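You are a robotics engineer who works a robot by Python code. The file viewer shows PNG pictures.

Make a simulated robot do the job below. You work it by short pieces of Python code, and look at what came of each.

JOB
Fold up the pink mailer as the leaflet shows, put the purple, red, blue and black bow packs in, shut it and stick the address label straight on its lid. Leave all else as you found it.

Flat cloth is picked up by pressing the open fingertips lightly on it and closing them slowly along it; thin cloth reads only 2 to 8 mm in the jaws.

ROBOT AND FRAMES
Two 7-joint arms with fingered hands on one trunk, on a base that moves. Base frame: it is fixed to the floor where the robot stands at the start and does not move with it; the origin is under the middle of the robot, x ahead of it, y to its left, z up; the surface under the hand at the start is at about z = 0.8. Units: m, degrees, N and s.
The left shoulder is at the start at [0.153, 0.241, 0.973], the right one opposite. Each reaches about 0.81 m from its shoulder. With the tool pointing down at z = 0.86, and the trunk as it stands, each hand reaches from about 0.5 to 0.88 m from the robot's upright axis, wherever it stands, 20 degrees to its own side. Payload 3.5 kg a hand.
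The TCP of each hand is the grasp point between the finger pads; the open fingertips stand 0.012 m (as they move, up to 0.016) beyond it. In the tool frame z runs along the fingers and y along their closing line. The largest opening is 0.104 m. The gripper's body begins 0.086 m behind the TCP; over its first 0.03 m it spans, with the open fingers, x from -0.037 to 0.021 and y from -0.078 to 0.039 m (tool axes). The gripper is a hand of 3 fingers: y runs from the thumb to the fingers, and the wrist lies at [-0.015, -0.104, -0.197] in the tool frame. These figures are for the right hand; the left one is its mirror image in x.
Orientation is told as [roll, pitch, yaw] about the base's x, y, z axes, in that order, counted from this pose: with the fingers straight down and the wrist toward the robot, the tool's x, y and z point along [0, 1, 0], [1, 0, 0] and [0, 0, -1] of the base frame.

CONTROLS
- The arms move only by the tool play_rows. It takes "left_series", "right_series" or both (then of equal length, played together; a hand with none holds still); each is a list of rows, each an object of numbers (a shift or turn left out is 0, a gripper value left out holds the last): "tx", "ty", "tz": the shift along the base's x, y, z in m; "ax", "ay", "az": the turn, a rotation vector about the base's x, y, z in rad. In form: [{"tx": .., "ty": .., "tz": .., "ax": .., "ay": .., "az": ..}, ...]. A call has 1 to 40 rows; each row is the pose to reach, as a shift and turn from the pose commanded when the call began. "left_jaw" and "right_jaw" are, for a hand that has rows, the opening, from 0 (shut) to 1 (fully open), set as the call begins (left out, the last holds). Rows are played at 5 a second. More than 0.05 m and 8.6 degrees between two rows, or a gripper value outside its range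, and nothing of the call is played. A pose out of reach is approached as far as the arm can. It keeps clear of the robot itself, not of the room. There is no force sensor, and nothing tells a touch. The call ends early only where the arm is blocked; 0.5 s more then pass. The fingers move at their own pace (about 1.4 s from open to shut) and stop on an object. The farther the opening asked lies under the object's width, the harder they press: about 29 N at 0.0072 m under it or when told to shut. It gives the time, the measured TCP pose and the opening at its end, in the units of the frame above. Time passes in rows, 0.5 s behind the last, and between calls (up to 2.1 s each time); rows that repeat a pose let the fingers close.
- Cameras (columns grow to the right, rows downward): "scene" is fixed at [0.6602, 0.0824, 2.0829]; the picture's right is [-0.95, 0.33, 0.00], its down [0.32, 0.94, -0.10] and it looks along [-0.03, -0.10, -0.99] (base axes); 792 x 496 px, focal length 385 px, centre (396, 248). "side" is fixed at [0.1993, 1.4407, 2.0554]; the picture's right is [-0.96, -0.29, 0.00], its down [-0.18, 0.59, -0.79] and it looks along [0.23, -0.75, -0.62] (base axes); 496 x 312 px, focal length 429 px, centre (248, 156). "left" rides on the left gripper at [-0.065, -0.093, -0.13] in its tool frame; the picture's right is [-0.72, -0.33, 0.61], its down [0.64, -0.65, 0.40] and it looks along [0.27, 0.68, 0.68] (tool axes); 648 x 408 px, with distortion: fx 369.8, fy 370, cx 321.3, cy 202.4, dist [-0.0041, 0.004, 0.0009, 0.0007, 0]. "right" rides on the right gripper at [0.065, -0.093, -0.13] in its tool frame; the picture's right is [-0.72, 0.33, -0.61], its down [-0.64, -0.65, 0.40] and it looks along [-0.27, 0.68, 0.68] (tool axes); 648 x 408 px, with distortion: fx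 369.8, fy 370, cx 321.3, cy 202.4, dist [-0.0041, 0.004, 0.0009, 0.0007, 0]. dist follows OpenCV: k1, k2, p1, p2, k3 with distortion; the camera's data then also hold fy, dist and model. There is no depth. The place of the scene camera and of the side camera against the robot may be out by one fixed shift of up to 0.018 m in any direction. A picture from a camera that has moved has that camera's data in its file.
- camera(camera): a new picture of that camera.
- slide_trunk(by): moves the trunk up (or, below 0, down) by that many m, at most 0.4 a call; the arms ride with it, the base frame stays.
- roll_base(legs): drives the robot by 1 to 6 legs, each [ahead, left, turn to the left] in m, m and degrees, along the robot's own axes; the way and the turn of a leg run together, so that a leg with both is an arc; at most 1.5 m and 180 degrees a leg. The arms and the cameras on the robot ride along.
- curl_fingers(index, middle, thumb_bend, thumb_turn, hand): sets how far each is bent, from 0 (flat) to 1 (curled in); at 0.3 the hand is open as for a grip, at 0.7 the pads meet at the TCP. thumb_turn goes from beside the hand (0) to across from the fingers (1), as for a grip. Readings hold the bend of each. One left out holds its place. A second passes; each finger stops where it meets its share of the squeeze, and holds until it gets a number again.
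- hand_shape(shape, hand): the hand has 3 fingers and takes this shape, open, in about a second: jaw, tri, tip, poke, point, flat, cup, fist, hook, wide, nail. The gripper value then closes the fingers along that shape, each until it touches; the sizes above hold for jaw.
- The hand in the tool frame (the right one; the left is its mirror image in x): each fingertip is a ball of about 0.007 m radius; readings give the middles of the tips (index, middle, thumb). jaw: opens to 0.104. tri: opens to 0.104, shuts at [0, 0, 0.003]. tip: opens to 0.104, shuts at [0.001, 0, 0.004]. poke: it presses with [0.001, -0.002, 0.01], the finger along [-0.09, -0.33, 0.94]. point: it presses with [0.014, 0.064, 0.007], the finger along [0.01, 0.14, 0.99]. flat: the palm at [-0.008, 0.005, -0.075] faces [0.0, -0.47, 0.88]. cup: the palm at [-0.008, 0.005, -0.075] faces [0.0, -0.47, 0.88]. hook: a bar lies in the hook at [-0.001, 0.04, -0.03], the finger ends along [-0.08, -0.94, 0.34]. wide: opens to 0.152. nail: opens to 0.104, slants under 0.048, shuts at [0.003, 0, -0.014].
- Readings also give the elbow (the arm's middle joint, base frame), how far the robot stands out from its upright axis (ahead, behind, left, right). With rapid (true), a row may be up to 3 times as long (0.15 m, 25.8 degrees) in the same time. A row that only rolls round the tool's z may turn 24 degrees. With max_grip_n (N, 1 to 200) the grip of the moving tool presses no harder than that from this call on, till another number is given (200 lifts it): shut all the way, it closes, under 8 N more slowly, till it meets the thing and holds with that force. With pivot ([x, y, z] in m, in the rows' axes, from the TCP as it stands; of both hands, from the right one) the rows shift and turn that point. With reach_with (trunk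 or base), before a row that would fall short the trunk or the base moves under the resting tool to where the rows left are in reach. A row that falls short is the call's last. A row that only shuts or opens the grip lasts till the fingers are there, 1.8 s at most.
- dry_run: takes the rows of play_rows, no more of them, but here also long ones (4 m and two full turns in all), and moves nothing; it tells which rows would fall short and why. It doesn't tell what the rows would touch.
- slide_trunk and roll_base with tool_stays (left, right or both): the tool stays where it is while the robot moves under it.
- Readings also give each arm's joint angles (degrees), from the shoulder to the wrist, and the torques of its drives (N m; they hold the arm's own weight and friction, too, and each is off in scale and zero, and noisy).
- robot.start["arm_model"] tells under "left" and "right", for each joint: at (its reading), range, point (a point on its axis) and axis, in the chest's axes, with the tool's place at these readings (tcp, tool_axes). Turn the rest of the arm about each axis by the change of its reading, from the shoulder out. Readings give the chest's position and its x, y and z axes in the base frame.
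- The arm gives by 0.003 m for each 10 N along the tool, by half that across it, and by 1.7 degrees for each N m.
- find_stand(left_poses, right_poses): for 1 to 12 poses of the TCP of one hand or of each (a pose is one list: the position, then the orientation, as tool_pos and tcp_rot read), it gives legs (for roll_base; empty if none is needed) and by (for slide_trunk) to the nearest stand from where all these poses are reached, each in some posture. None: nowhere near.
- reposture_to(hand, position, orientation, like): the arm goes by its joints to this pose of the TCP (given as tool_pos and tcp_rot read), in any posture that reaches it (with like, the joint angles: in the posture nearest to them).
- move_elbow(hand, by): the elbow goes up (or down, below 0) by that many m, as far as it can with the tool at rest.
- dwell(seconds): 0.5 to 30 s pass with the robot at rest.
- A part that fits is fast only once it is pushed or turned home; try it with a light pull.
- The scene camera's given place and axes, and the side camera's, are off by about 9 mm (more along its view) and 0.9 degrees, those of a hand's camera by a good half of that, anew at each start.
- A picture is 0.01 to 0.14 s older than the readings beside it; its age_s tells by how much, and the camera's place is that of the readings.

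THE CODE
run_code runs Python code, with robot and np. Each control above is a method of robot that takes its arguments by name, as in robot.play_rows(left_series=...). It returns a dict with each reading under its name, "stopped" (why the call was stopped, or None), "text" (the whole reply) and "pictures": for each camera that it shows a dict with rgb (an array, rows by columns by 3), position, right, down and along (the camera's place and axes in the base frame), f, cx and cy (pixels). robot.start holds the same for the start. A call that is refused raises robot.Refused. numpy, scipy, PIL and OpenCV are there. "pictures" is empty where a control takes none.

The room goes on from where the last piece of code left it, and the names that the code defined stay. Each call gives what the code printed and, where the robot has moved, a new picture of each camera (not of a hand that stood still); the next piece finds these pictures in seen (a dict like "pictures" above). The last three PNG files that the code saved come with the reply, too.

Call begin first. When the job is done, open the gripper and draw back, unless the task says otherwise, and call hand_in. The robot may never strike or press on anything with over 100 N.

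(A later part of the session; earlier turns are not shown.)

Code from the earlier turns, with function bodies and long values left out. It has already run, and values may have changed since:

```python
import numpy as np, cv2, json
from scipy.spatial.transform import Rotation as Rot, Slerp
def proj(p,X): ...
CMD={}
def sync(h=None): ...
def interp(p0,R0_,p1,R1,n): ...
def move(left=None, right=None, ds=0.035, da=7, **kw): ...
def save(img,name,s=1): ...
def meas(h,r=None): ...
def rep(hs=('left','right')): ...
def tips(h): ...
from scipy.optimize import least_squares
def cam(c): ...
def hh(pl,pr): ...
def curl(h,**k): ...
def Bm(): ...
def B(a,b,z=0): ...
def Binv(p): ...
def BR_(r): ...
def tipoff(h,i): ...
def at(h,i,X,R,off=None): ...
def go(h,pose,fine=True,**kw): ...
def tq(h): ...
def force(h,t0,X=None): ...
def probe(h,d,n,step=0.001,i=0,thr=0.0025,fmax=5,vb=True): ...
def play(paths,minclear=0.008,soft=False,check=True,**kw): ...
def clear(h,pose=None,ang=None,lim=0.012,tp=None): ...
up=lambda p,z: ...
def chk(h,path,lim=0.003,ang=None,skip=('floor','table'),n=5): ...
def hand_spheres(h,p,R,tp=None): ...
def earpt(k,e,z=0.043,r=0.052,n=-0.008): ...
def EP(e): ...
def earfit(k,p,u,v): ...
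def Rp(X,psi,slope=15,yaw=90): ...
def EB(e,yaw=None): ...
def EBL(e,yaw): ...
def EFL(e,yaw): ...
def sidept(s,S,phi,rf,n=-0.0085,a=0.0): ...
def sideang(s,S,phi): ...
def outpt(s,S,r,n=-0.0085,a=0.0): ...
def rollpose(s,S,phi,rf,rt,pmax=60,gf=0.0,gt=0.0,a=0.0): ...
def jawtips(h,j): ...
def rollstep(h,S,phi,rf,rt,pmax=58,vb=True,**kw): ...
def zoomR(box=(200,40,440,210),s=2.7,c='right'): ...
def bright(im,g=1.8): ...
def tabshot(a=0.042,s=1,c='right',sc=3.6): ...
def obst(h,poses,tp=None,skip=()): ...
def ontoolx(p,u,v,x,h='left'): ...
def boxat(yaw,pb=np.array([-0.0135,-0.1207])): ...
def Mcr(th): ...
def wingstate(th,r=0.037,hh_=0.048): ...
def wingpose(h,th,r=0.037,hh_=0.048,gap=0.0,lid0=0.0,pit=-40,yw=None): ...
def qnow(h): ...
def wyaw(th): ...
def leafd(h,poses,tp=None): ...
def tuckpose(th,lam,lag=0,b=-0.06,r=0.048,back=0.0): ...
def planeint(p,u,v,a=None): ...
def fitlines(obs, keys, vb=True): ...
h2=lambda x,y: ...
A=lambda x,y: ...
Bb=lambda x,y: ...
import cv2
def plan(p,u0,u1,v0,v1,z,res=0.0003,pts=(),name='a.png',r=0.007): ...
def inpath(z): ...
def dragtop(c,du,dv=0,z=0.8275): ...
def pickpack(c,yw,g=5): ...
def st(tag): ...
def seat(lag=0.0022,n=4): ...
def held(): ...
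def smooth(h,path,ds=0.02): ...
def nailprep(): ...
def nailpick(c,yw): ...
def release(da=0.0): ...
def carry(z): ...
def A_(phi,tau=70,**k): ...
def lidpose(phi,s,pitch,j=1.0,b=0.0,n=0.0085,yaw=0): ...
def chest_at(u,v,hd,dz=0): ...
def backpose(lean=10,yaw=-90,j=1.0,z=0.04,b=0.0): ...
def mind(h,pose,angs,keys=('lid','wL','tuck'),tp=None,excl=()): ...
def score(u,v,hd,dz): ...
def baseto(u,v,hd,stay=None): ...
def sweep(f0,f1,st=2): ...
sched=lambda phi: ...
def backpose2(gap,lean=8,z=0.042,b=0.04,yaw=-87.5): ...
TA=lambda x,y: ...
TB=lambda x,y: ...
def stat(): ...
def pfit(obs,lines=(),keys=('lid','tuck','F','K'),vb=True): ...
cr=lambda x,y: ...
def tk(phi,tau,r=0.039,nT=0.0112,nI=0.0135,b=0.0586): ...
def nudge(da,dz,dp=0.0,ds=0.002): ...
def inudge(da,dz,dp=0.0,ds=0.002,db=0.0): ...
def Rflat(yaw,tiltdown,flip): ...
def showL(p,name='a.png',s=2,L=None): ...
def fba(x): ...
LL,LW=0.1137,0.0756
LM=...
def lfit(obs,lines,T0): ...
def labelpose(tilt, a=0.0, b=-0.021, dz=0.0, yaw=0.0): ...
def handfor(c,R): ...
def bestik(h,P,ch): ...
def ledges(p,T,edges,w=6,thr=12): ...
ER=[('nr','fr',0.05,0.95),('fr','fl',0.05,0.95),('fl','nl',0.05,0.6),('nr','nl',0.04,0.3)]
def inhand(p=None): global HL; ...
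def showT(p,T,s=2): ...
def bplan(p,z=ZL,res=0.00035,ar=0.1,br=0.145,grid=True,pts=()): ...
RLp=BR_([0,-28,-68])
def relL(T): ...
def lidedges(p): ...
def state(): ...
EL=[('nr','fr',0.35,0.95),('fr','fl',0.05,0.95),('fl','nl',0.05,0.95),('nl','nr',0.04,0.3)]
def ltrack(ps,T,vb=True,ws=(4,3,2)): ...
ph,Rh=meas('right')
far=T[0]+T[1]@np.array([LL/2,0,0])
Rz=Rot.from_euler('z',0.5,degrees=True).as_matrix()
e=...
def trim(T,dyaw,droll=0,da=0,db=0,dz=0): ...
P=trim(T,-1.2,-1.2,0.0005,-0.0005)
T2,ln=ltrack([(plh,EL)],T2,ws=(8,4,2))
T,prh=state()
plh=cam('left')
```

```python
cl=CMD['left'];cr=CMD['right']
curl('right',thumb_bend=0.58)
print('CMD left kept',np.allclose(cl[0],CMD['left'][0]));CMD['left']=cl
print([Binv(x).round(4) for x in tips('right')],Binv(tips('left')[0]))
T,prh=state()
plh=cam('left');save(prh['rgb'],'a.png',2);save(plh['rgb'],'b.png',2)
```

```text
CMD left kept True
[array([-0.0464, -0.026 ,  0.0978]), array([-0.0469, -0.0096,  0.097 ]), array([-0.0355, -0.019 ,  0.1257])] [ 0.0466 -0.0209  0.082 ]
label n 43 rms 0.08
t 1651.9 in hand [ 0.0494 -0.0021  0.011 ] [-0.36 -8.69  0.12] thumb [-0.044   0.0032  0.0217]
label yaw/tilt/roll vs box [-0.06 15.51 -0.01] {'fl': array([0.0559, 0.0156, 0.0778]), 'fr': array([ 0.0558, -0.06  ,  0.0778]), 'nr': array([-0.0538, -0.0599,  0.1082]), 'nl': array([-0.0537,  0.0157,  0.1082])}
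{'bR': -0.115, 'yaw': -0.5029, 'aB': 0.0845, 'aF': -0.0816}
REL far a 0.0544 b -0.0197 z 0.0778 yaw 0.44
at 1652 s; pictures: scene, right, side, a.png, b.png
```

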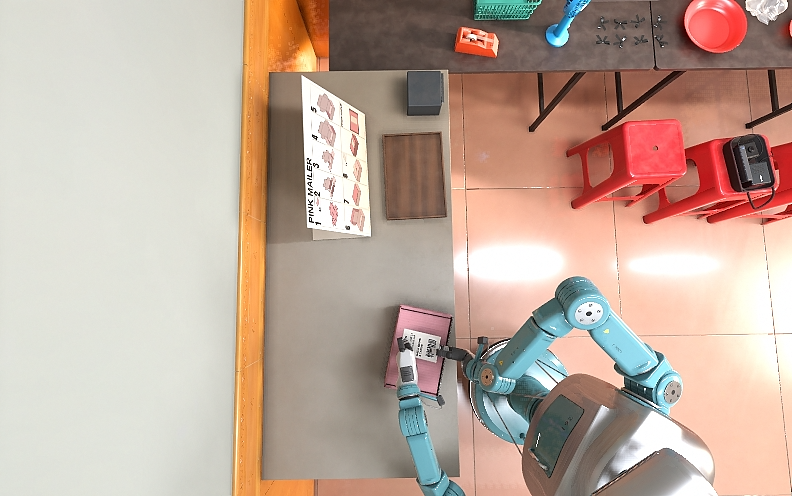

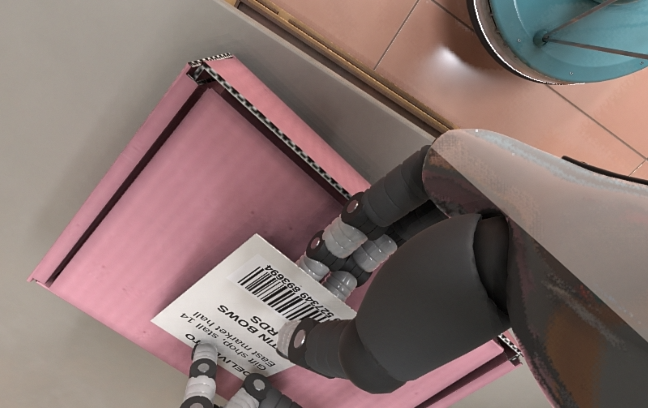

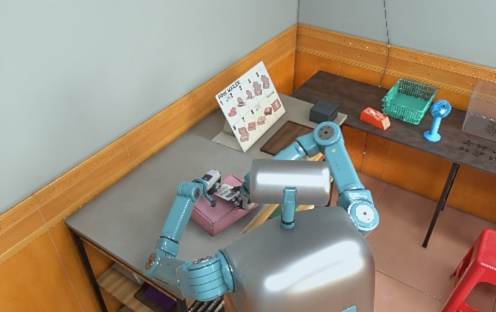

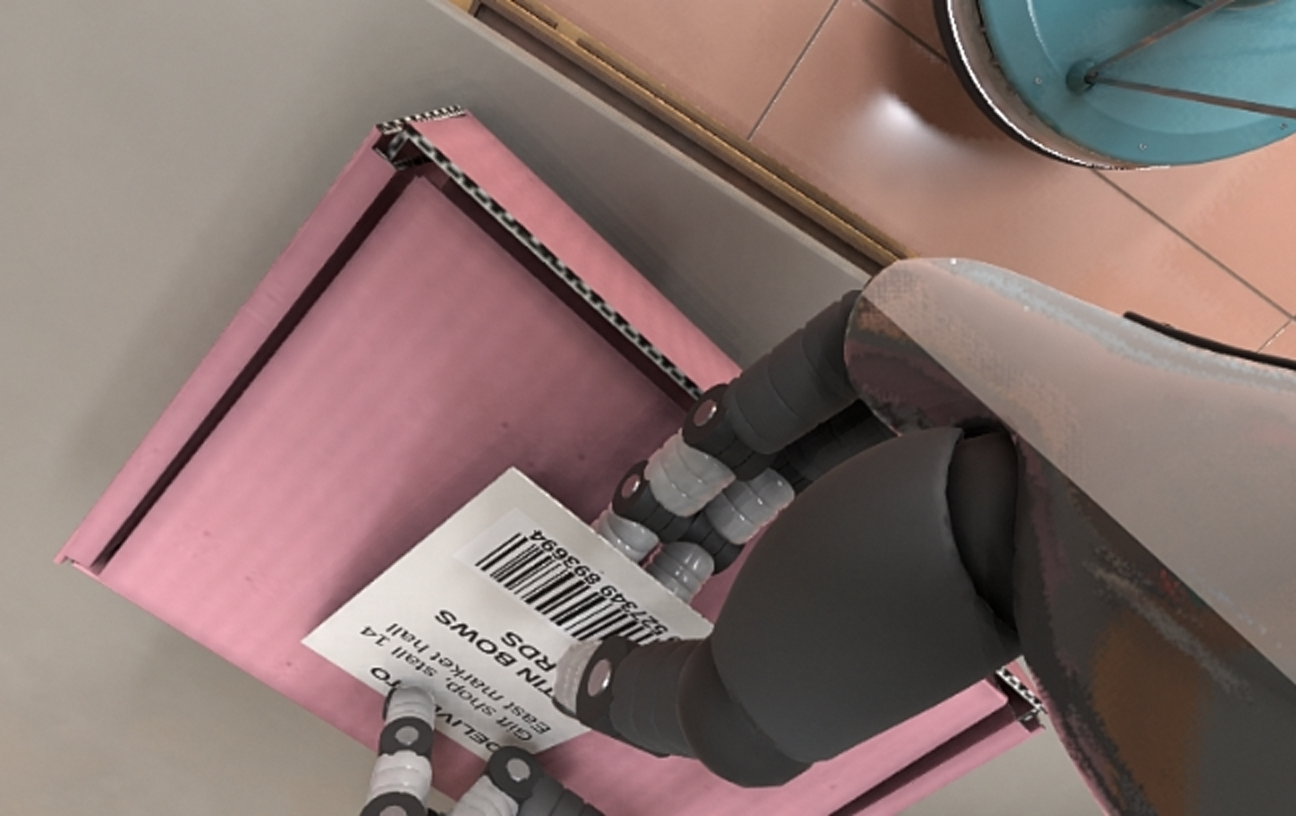

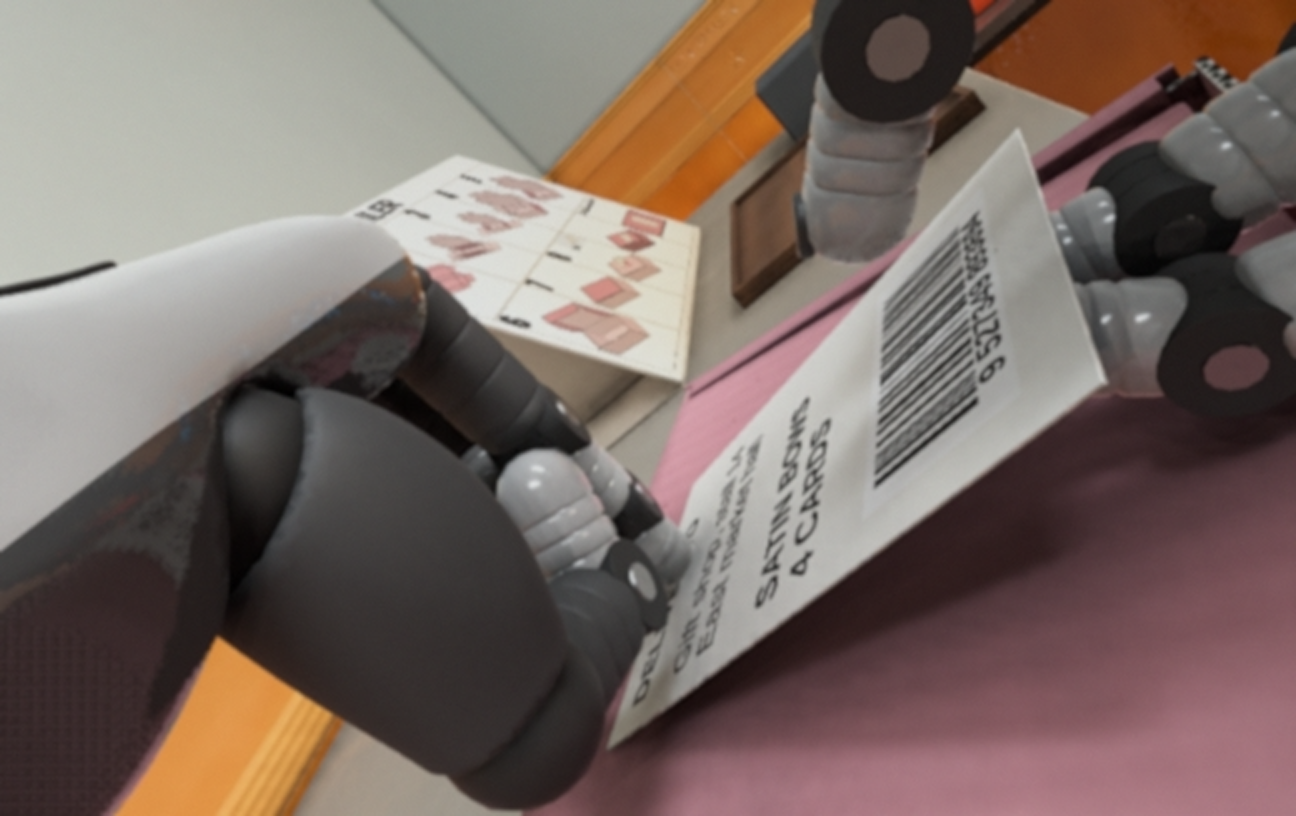

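```python
cr=CMD['right'];cl=CMD['left']
P1=(cr[0]+Bm()@[-0.007,0,-0.005],cr[1]);P2=(cr[0]+Bm()@[-0.034,0,-0.006],cr[1])
print(clear('right',P1,None,0.02),clear('right',P2,None,0.02))
play({'right':interp(*cr,*P1,3),'left':interp(*cl,*up(cl,-0.001),3)})
prh=cam('right');T,ln=ltrack([(prh,ER)],T,ws=(4,3,2)) if False else (T,None)
save(bplan(prh),'c.png');print(Binv(tips('left')[0]))
cr=CMD['right'];cl=CMD['left']
play({'right':interp(*cr,*P2,9),'left':interp(*cl,*up(cl,-0.0015),9)})
print([Binv(x).round(4) for x in tips('right')],Binv(tips('left')[0]))
prh=cam('right');plh=cam('left');save(prh['rgb'],'a.png',2);save(np.hstack([bplan(prh,z=0.076),bplan(plh)]),'b.png')
```

```text
['F-mid17 10', 'lid-mid19 12', 'tuck-mid18 14'] ['F-mid19 9', 'lid-mid19 12', 'tuck-mid19 12']
[ 0.0461 -0.0218  0.0829]
[array([-0.0802, -0.025 ,  0.0899]), array([-0.0804, -0.0077,  0.0906]), array([-0.069 , -0.0174,  0.1159])] [ 0.0466 -0.0237  0.0795]
at 1655 s; pictures: scene, right, left, side, c.png, a.png, b.png
```

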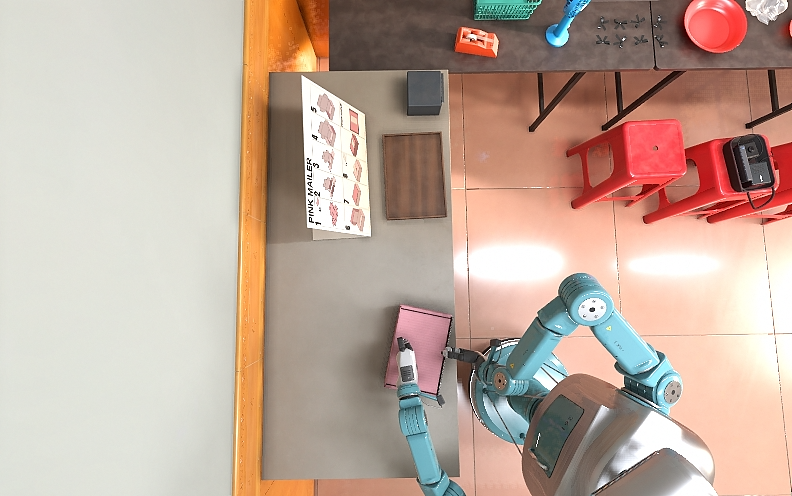

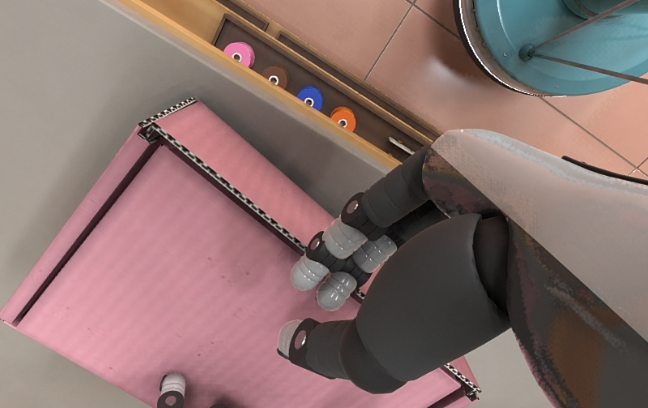

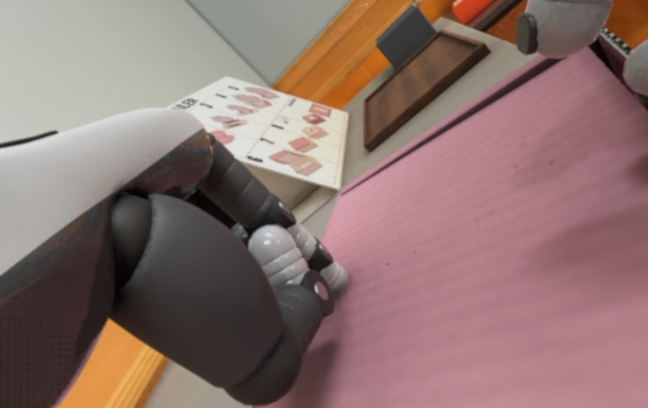

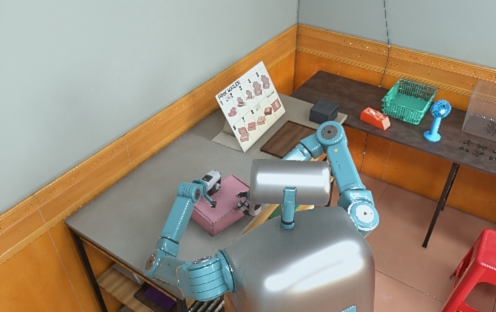

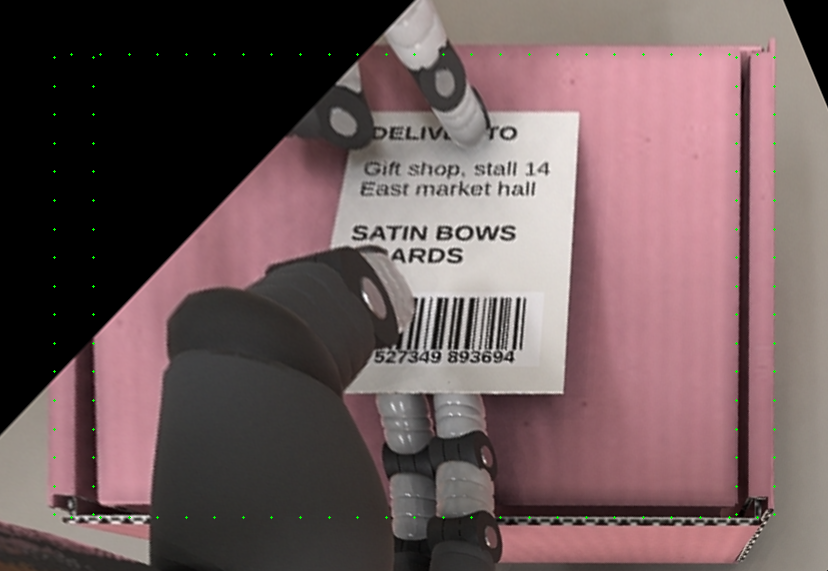

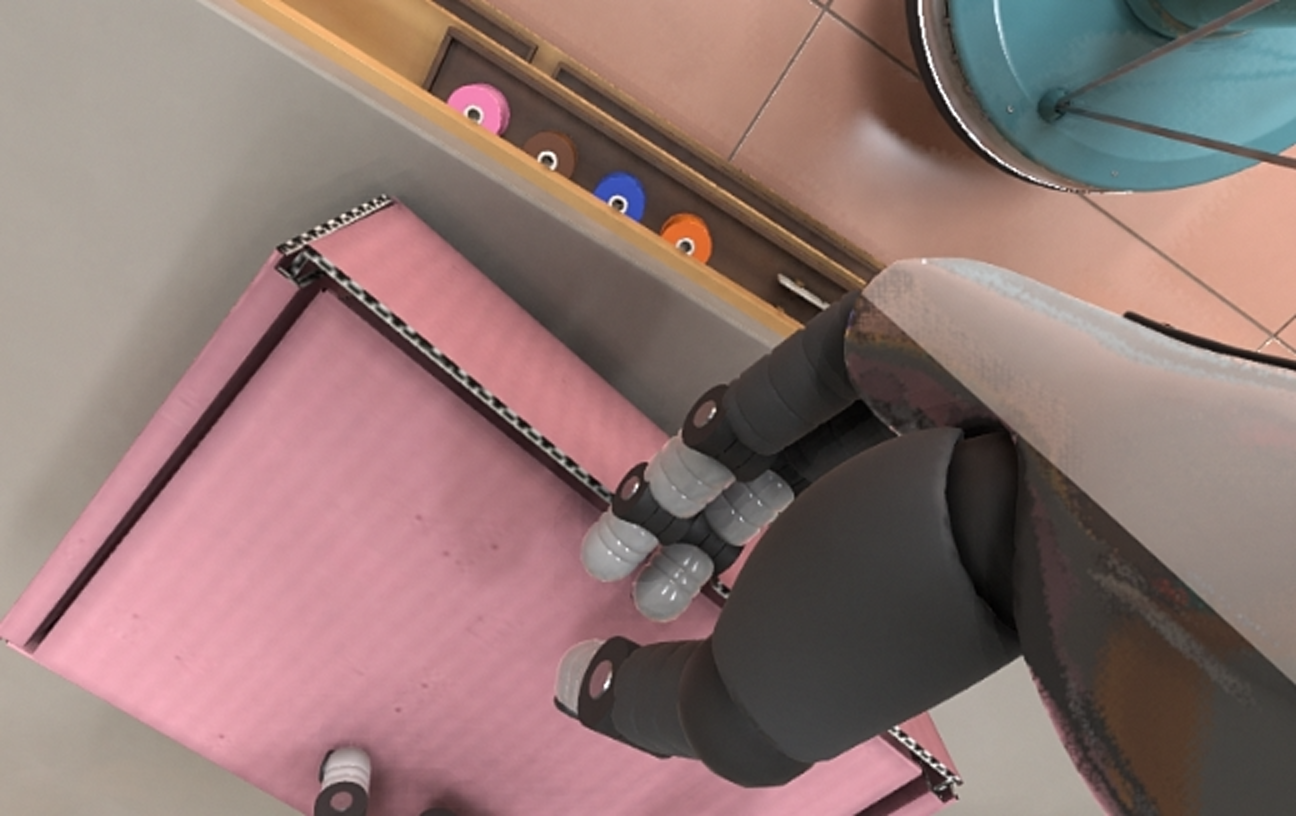

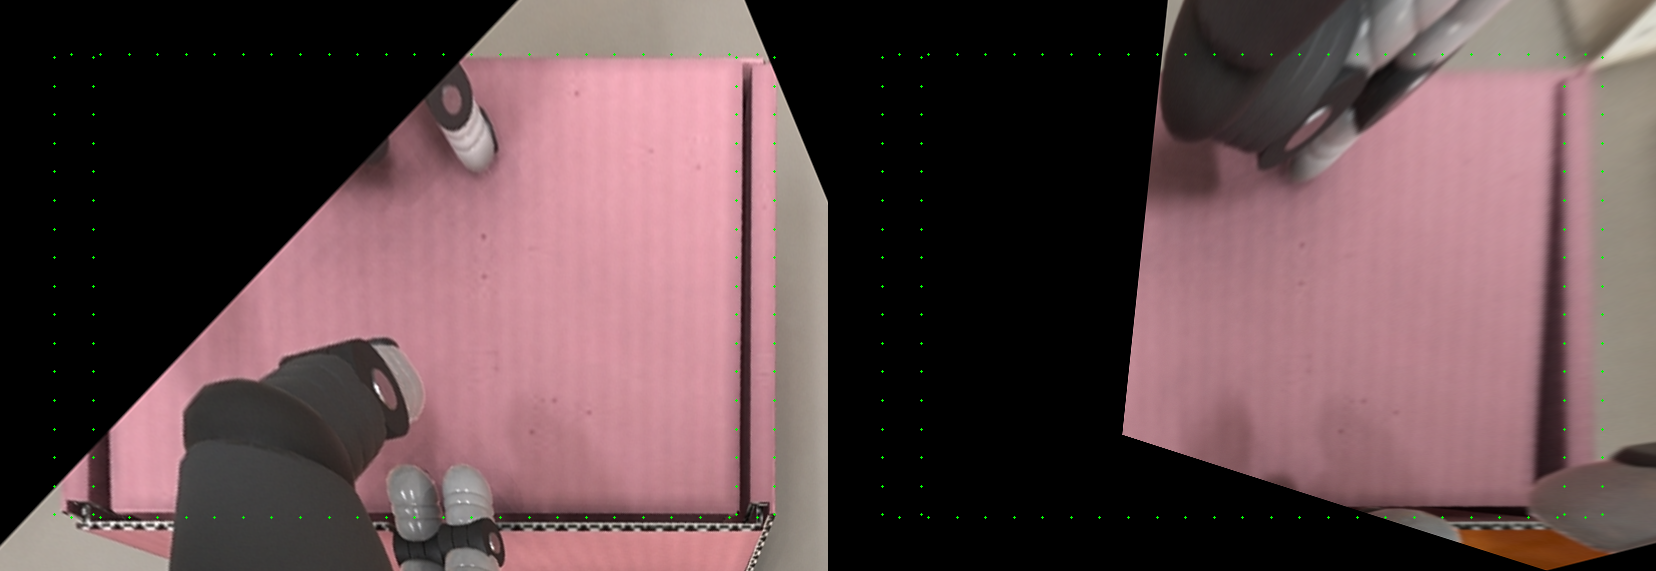

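```python
ps=cam('scene');pd=cam('side')
save(ps['rgb'],'a.png',2);save(pd['rgb'],'b.png',3)
i1=cv2.resize(prh['rgb'][100:340,0:330],None,fx=3,fy=3,interpolation=cv2.INTER_CUBIC)
i1=(255*(i1/255.)**0.6).astype(np.uint8)
i2=cv2.resize(plh['rgb'][20:260,318:648],None,fx=3,fy=3,interpolation=cv2.INTER_CUBIC);i2=(255*(i2/255.)**0.6).astype(np.uint8)
save(np.hstack([i1,i2]),'c.png')
rep();print(tq('left'))
```

```text
left pos [0.5782 0.4511 0.883 ] rpy [  0.3 -27.9 -79.3] gap 0.0001 err [-0.0003 -0.001   0.0009] aerr [ 0.   0.  -0.1] 
   q [60.1, 19.2, -43.7, 88.4, 53.0, -46.5, -7.3] elb [0.4624 0.8871 0.9276] bend [0.71, 0.93, 1.0, 1.0]
right pos [0.4512 0.4784 0.8968] rpy [ -0.7  65.8 167.7] gap 0.0143 err [ 0.0003  0.0001 -0.0001] aerr [ 0.1 -0.2  0.2] 
   q [124.4, 19.3, -119.3, 120.9, 64.9, -58.2, -87.0] elb [0.1878 0.3109 1.2029] bend [0.71, 0.71, 0.58, 1.0]
[ 9.81 -1.28  4.09  2.16  0.05  0.2   0.01]
at 1655 s; pictures: a.png, b.png, c.png
```

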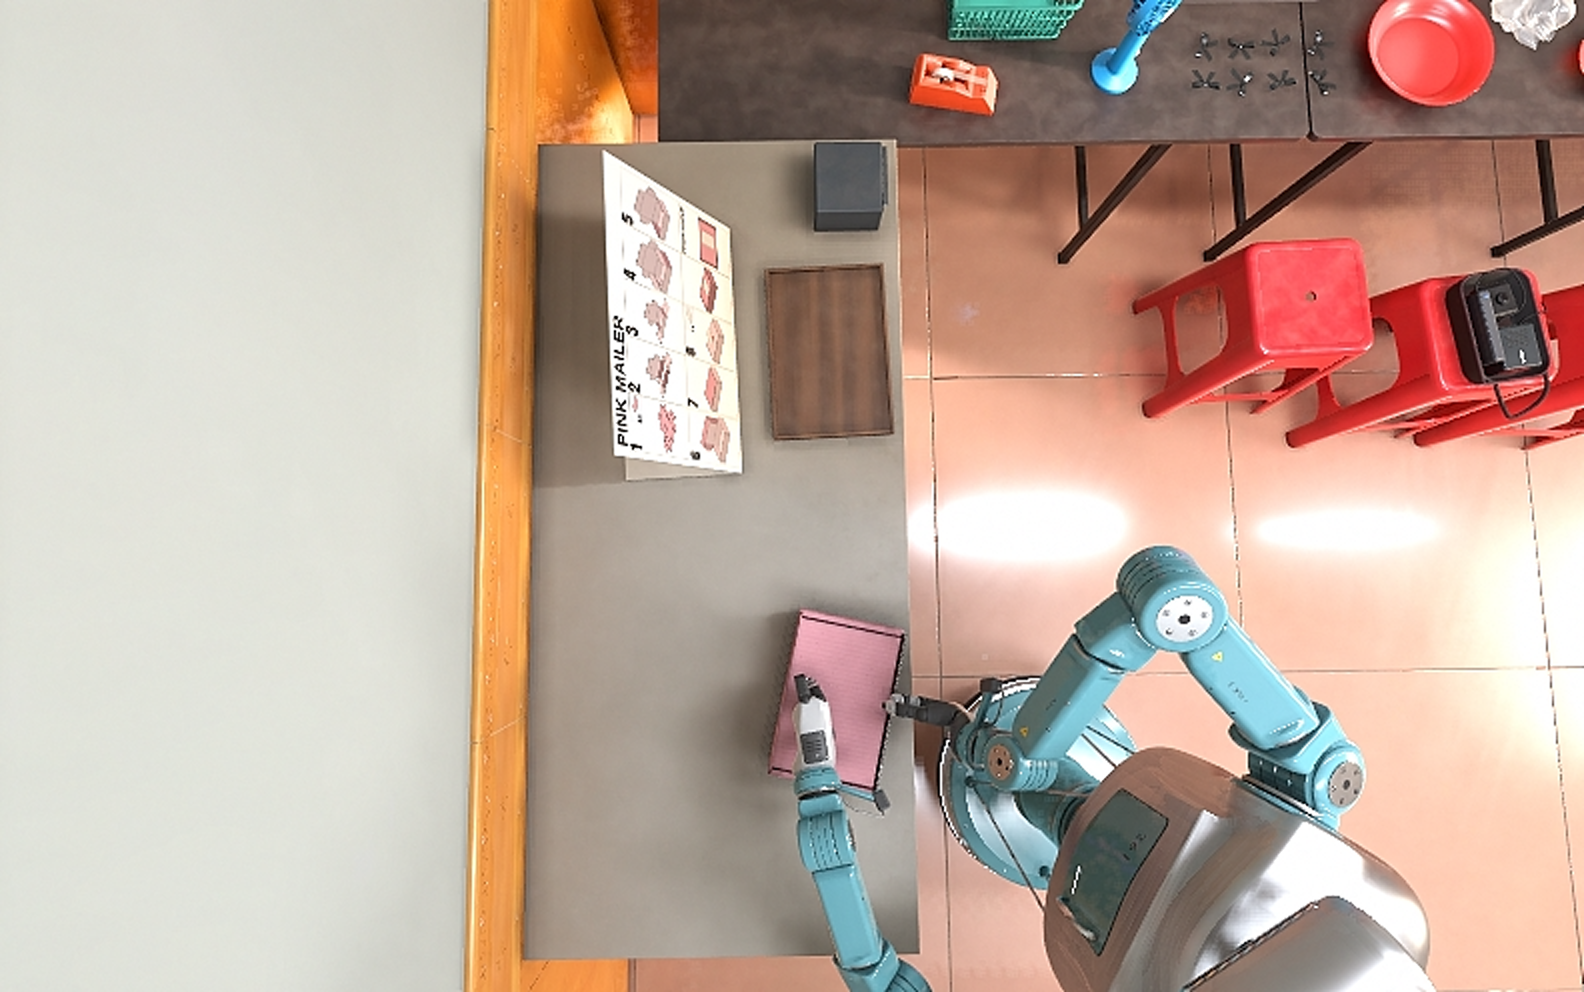

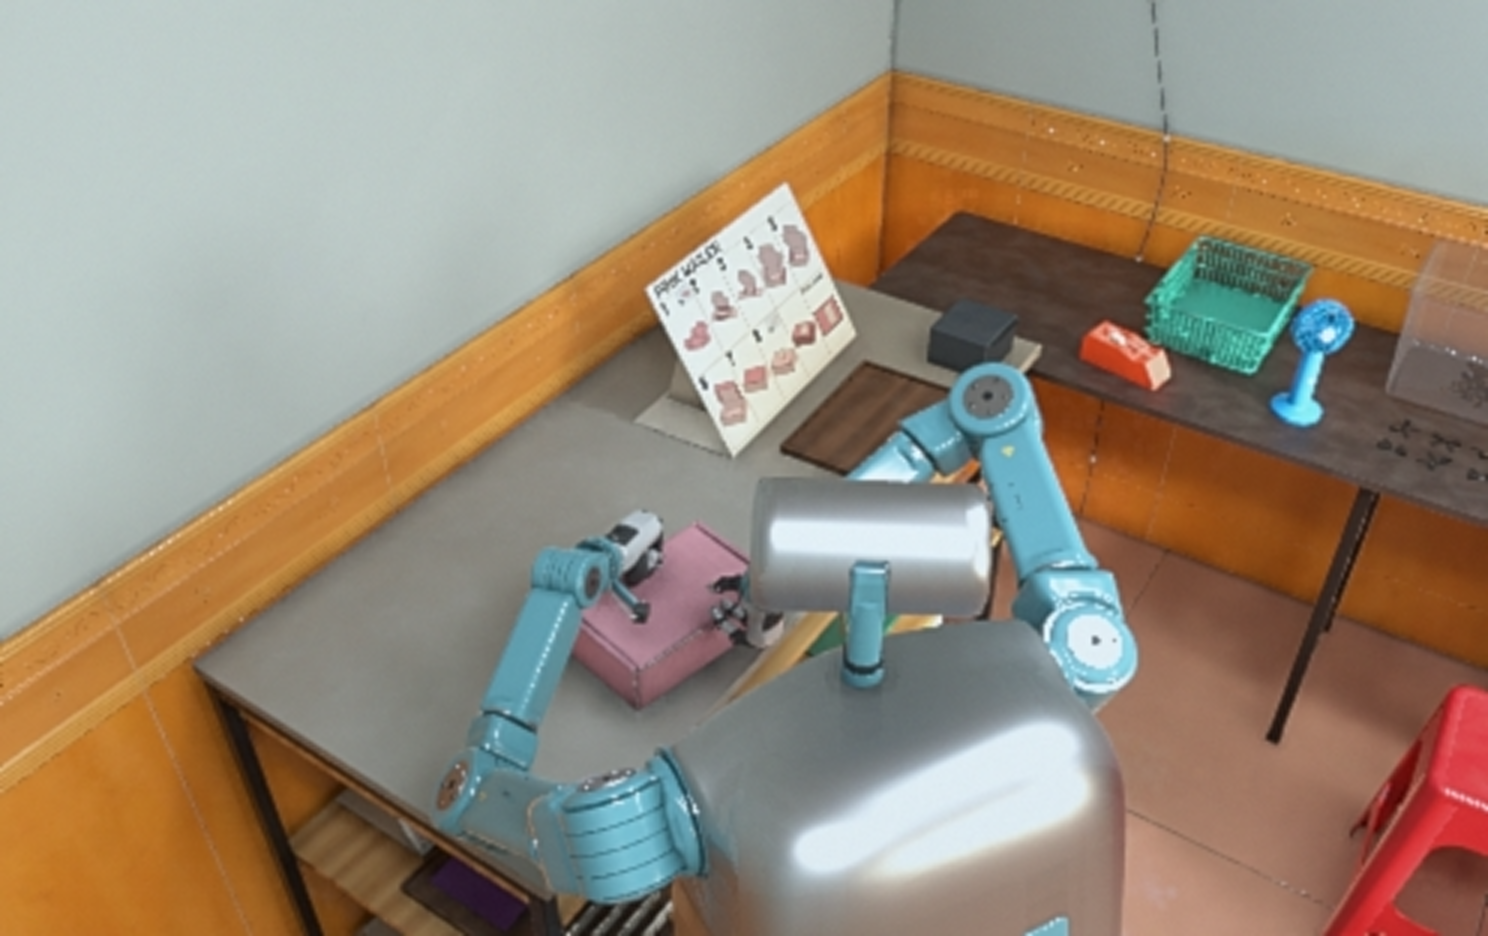

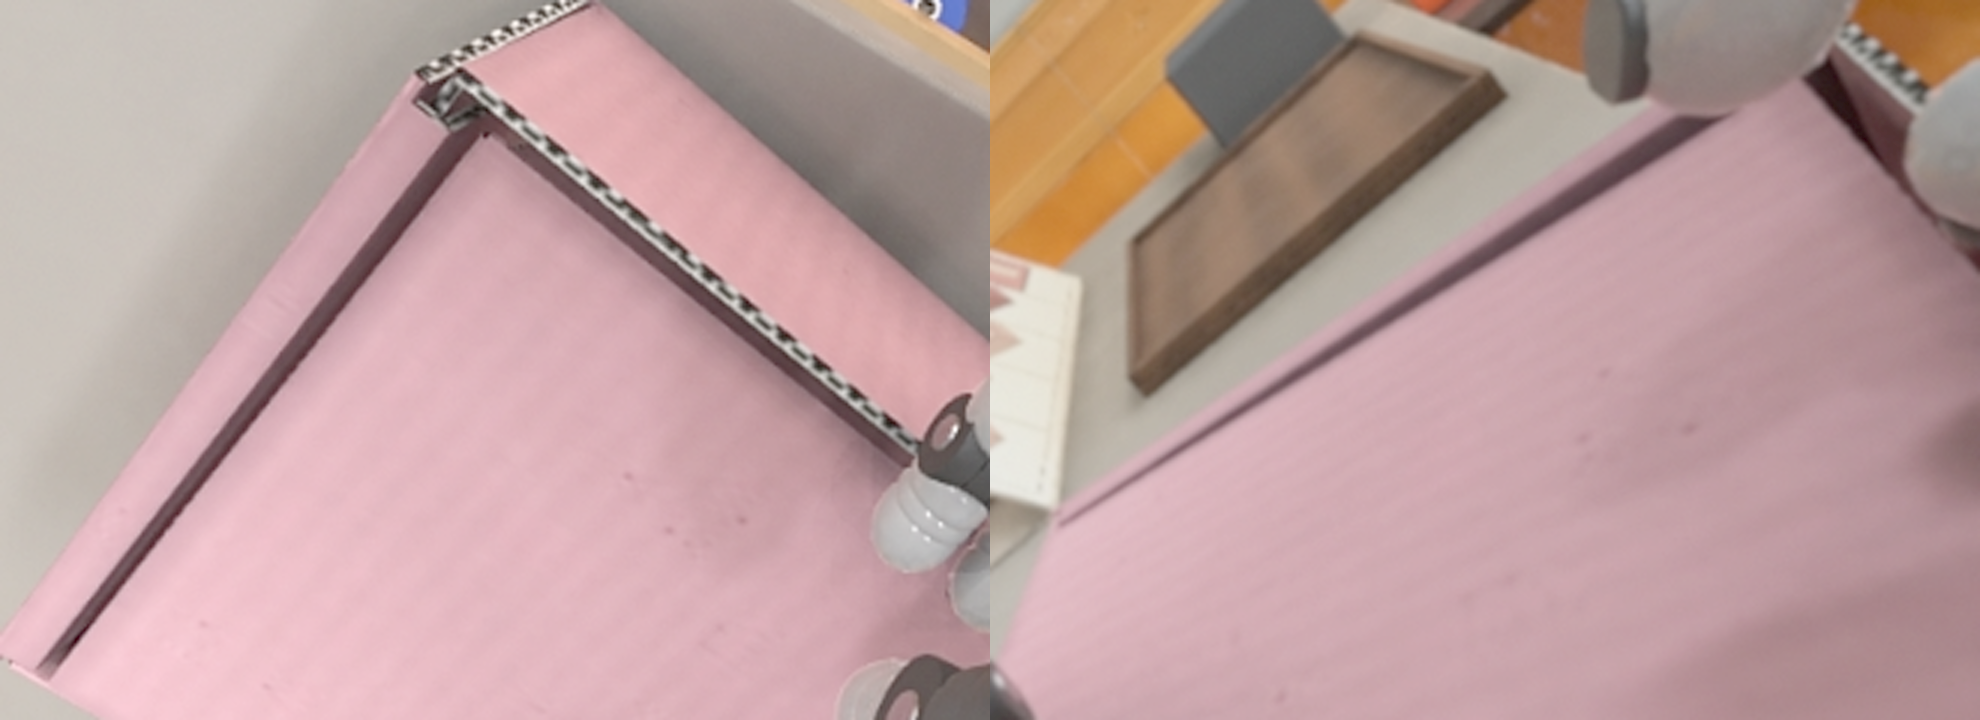

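```python
q0=tq('left');ims=[]
for k in range(4):
    move(left=up(CMD['left'],0.002 if k<3 else 0.02));print(Binv(tips('left')[0]),force('left',q0,tips('left')[0]).round(1))
    ims.append(bplan(cam('right'),z=0.076,grid=False,res=0.0005))
save(np.vstack([np.hstack(ims[:2]),np.hstack(ims[2:])]),'a.png')
```

```text
[ 0.0463 -0.0233  0.0799] [ 0.6 -1.6 -2.8]
[ 0.0466 -0.0212  0.0812] [ 0.8 -3.  -5.5]
[ 0.0472 -0.0208  0.0839] [ 0.5 -2.2 -5.2]
[ 0.0454 -0.021   0.1027] [ 0.2 -2.2 -5. ]
at 1658 s; pictures: scene, left, side, a.png
```

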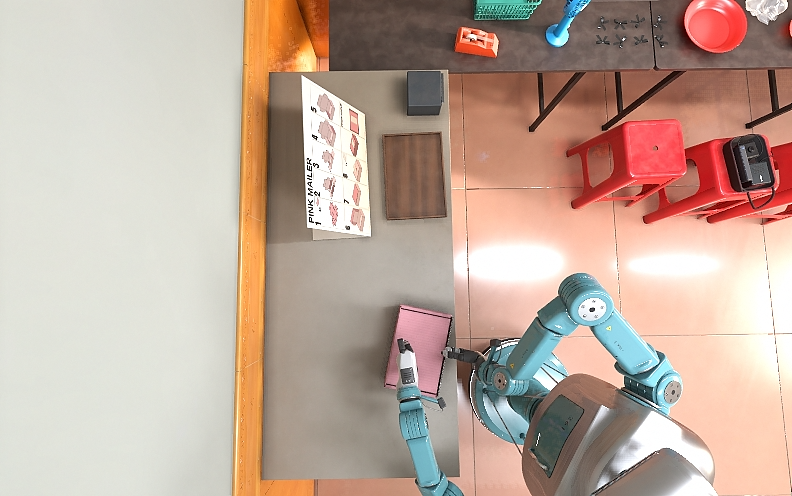

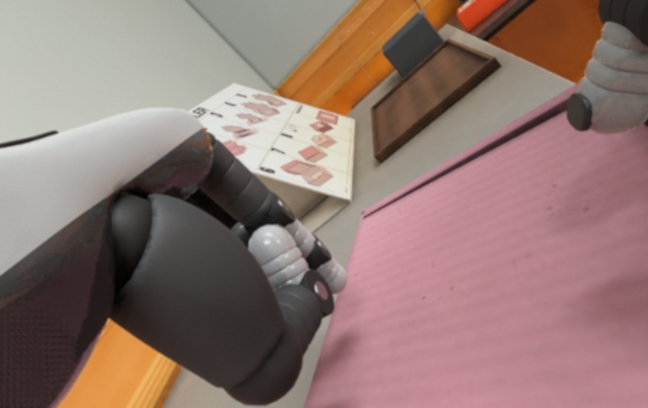

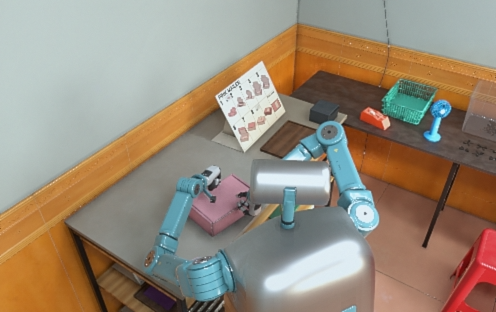

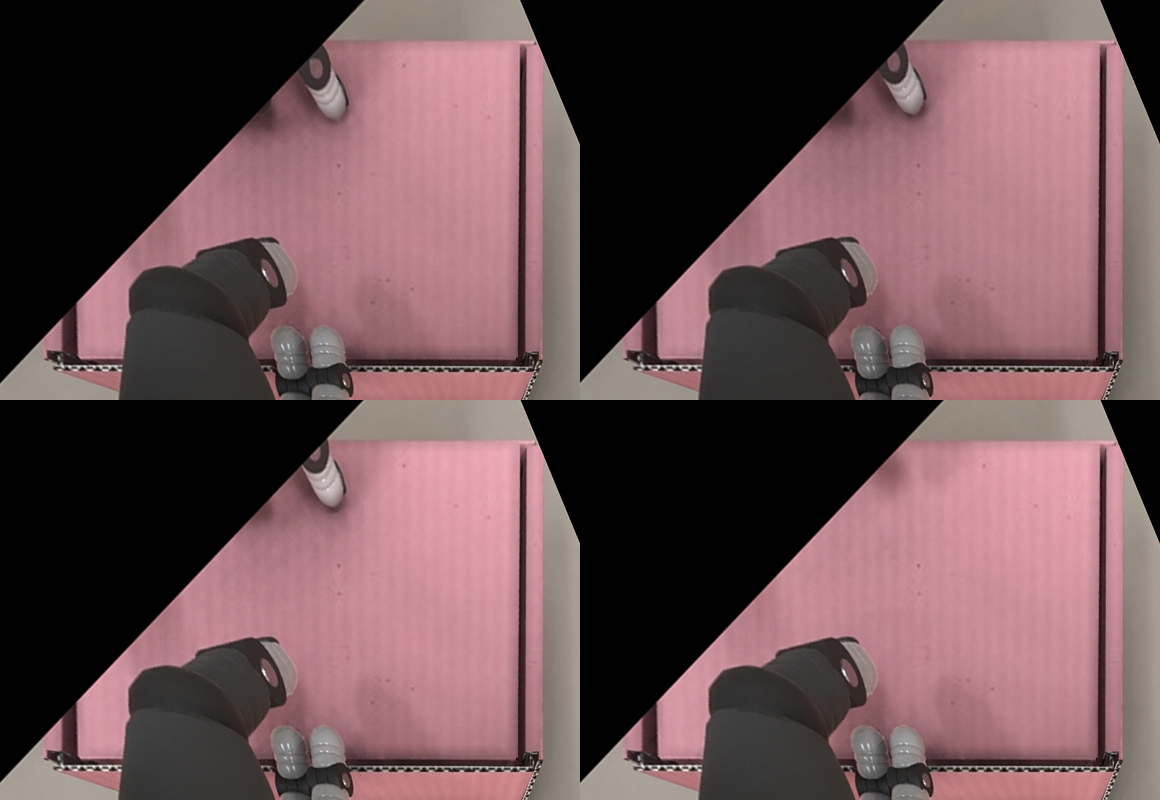

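```python
sync()
move(right=(CMD['right'][0]+Bm()@[-0.03,-0.10,0.09],None),left=at('left',0,B(0.16,0.16,0.22),BR_([0,-15,-68])))
pl=cam('left');pr=cam('right')
save(pl['rgb'],'a.png',2);save(pr['rgb'],'b.png',2)
import linecache
ks_=sorted([k for k in linecache.cache if k.startswith('code')],key=lambda s:int(s[4:]));print(len(ks_),ks_[-5:])
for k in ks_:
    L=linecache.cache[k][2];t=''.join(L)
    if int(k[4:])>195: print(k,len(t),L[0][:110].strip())
```

```text
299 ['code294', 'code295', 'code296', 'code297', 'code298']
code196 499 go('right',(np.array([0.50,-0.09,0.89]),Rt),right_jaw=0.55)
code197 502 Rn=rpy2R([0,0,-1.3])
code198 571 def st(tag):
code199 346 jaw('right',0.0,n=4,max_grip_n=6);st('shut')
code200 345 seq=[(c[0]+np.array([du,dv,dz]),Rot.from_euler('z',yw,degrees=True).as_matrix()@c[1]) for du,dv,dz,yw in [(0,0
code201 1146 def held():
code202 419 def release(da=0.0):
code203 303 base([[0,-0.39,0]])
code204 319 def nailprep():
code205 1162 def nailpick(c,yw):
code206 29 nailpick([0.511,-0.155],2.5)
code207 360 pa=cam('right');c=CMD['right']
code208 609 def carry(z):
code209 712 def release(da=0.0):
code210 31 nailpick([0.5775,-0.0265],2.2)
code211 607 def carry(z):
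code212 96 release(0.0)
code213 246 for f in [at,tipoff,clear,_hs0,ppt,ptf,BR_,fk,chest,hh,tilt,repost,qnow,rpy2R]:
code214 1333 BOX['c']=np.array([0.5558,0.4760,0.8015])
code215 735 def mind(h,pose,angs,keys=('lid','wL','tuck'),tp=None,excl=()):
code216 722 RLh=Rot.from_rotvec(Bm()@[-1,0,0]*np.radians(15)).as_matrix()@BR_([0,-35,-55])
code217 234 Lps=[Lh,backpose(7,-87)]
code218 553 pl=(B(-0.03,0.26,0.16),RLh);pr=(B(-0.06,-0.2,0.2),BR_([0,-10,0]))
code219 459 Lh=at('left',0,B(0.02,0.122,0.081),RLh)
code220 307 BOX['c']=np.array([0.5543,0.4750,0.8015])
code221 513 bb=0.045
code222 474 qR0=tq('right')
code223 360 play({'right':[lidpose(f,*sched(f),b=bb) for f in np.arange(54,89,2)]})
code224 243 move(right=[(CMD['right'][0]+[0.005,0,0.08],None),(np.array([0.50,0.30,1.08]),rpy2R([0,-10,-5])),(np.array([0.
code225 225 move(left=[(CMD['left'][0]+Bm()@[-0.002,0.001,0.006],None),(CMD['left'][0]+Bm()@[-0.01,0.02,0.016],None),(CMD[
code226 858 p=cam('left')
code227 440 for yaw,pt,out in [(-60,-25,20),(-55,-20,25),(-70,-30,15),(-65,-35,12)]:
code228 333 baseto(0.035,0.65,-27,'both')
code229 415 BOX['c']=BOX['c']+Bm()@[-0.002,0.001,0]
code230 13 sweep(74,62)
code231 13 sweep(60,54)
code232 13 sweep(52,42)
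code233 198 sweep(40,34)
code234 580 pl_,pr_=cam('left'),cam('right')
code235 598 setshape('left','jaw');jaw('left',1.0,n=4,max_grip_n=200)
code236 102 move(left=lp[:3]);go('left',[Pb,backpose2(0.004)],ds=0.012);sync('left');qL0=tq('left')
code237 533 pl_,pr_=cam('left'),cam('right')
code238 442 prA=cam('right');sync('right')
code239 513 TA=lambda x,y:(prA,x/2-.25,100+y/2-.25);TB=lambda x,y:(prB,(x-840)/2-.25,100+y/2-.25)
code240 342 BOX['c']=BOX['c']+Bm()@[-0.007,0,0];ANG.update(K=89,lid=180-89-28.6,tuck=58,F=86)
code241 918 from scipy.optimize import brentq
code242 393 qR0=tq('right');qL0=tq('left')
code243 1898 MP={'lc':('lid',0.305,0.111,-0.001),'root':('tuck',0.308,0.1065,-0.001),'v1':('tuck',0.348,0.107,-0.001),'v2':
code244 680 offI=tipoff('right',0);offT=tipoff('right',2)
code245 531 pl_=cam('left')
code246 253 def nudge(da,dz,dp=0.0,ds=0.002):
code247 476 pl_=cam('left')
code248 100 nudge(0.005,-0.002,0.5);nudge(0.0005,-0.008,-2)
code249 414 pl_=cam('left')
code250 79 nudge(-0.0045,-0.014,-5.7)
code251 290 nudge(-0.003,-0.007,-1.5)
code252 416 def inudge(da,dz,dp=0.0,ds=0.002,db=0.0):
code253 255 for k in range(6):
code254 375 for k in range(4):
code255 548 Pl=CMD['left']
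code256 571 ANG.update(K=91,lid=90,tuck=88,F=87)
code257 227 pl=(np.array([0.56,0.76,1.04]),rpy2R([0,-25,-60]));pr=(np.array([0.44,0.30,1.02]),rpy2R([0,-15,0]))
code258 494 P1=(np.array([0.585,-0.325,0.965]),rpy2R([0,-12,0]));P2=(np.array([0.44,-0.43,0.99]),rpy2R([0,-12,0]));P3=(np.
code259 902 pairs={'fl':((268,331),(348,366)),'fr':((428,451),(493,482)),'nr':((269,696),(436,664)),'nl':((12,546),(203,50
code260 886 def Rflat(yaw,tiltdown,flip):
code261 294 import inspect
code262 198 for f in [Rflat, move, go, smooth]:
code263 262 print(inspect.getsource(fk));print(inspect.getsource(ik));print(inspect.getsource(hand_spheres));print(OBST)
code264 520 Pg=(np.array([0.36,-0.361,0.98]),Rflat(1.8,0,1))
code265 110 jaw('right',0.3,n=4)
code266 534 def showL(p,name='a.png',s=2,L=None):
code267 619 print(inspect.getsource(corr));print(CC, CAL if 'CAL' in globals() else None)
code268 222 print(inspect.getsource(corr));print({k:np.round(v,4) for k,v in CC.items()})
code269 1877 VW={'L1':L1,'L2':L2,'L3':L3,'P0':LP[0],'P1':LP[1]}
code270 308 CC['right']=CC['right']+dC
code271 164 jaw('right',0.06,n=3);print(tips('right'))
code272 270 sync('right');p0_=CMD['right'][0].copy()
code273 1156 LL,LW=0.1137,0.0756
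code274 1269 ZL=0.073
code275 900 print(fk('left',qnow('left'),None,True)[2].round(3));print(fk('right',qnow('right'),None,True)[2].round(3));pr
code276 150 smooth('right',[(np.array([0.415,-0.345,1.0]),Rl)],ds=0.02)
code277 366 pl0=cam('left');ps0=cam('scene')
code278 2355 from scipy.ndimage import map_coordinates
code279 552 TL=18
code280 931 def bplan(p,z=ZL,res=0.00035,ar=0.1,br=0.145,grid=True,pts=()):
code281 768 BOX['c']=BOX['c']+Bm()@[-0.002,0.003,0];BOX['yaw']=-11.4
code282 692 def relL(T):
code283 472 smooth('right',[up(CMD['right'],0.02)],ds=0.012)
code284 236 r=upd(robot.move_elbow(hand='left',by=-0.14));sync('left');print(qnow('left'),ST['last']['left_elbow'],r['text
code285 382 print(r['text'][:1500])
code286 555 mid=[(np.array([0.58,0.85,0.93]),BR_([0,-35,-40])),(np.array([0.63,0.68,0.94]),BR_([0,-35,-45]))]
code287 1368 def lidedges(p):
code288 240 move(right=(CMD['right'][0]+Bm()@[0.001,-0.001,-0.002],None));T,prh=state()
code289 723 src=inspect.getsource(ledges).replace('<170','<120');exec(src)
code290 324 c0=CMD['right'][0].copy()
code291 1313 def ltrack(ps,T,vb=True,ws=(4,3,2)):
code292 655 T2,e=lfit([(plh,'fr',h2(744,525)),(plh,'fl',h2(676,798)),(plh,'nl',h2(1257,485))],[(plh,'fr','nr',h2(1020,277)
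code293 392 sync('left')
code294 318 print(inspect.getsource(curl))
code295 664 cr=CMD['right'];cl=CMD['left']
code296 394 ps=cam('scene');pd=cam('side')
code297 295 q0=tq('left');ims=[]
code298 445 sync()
at 1660 s; pictures: scene, right, left, side, a.png, b.png
```

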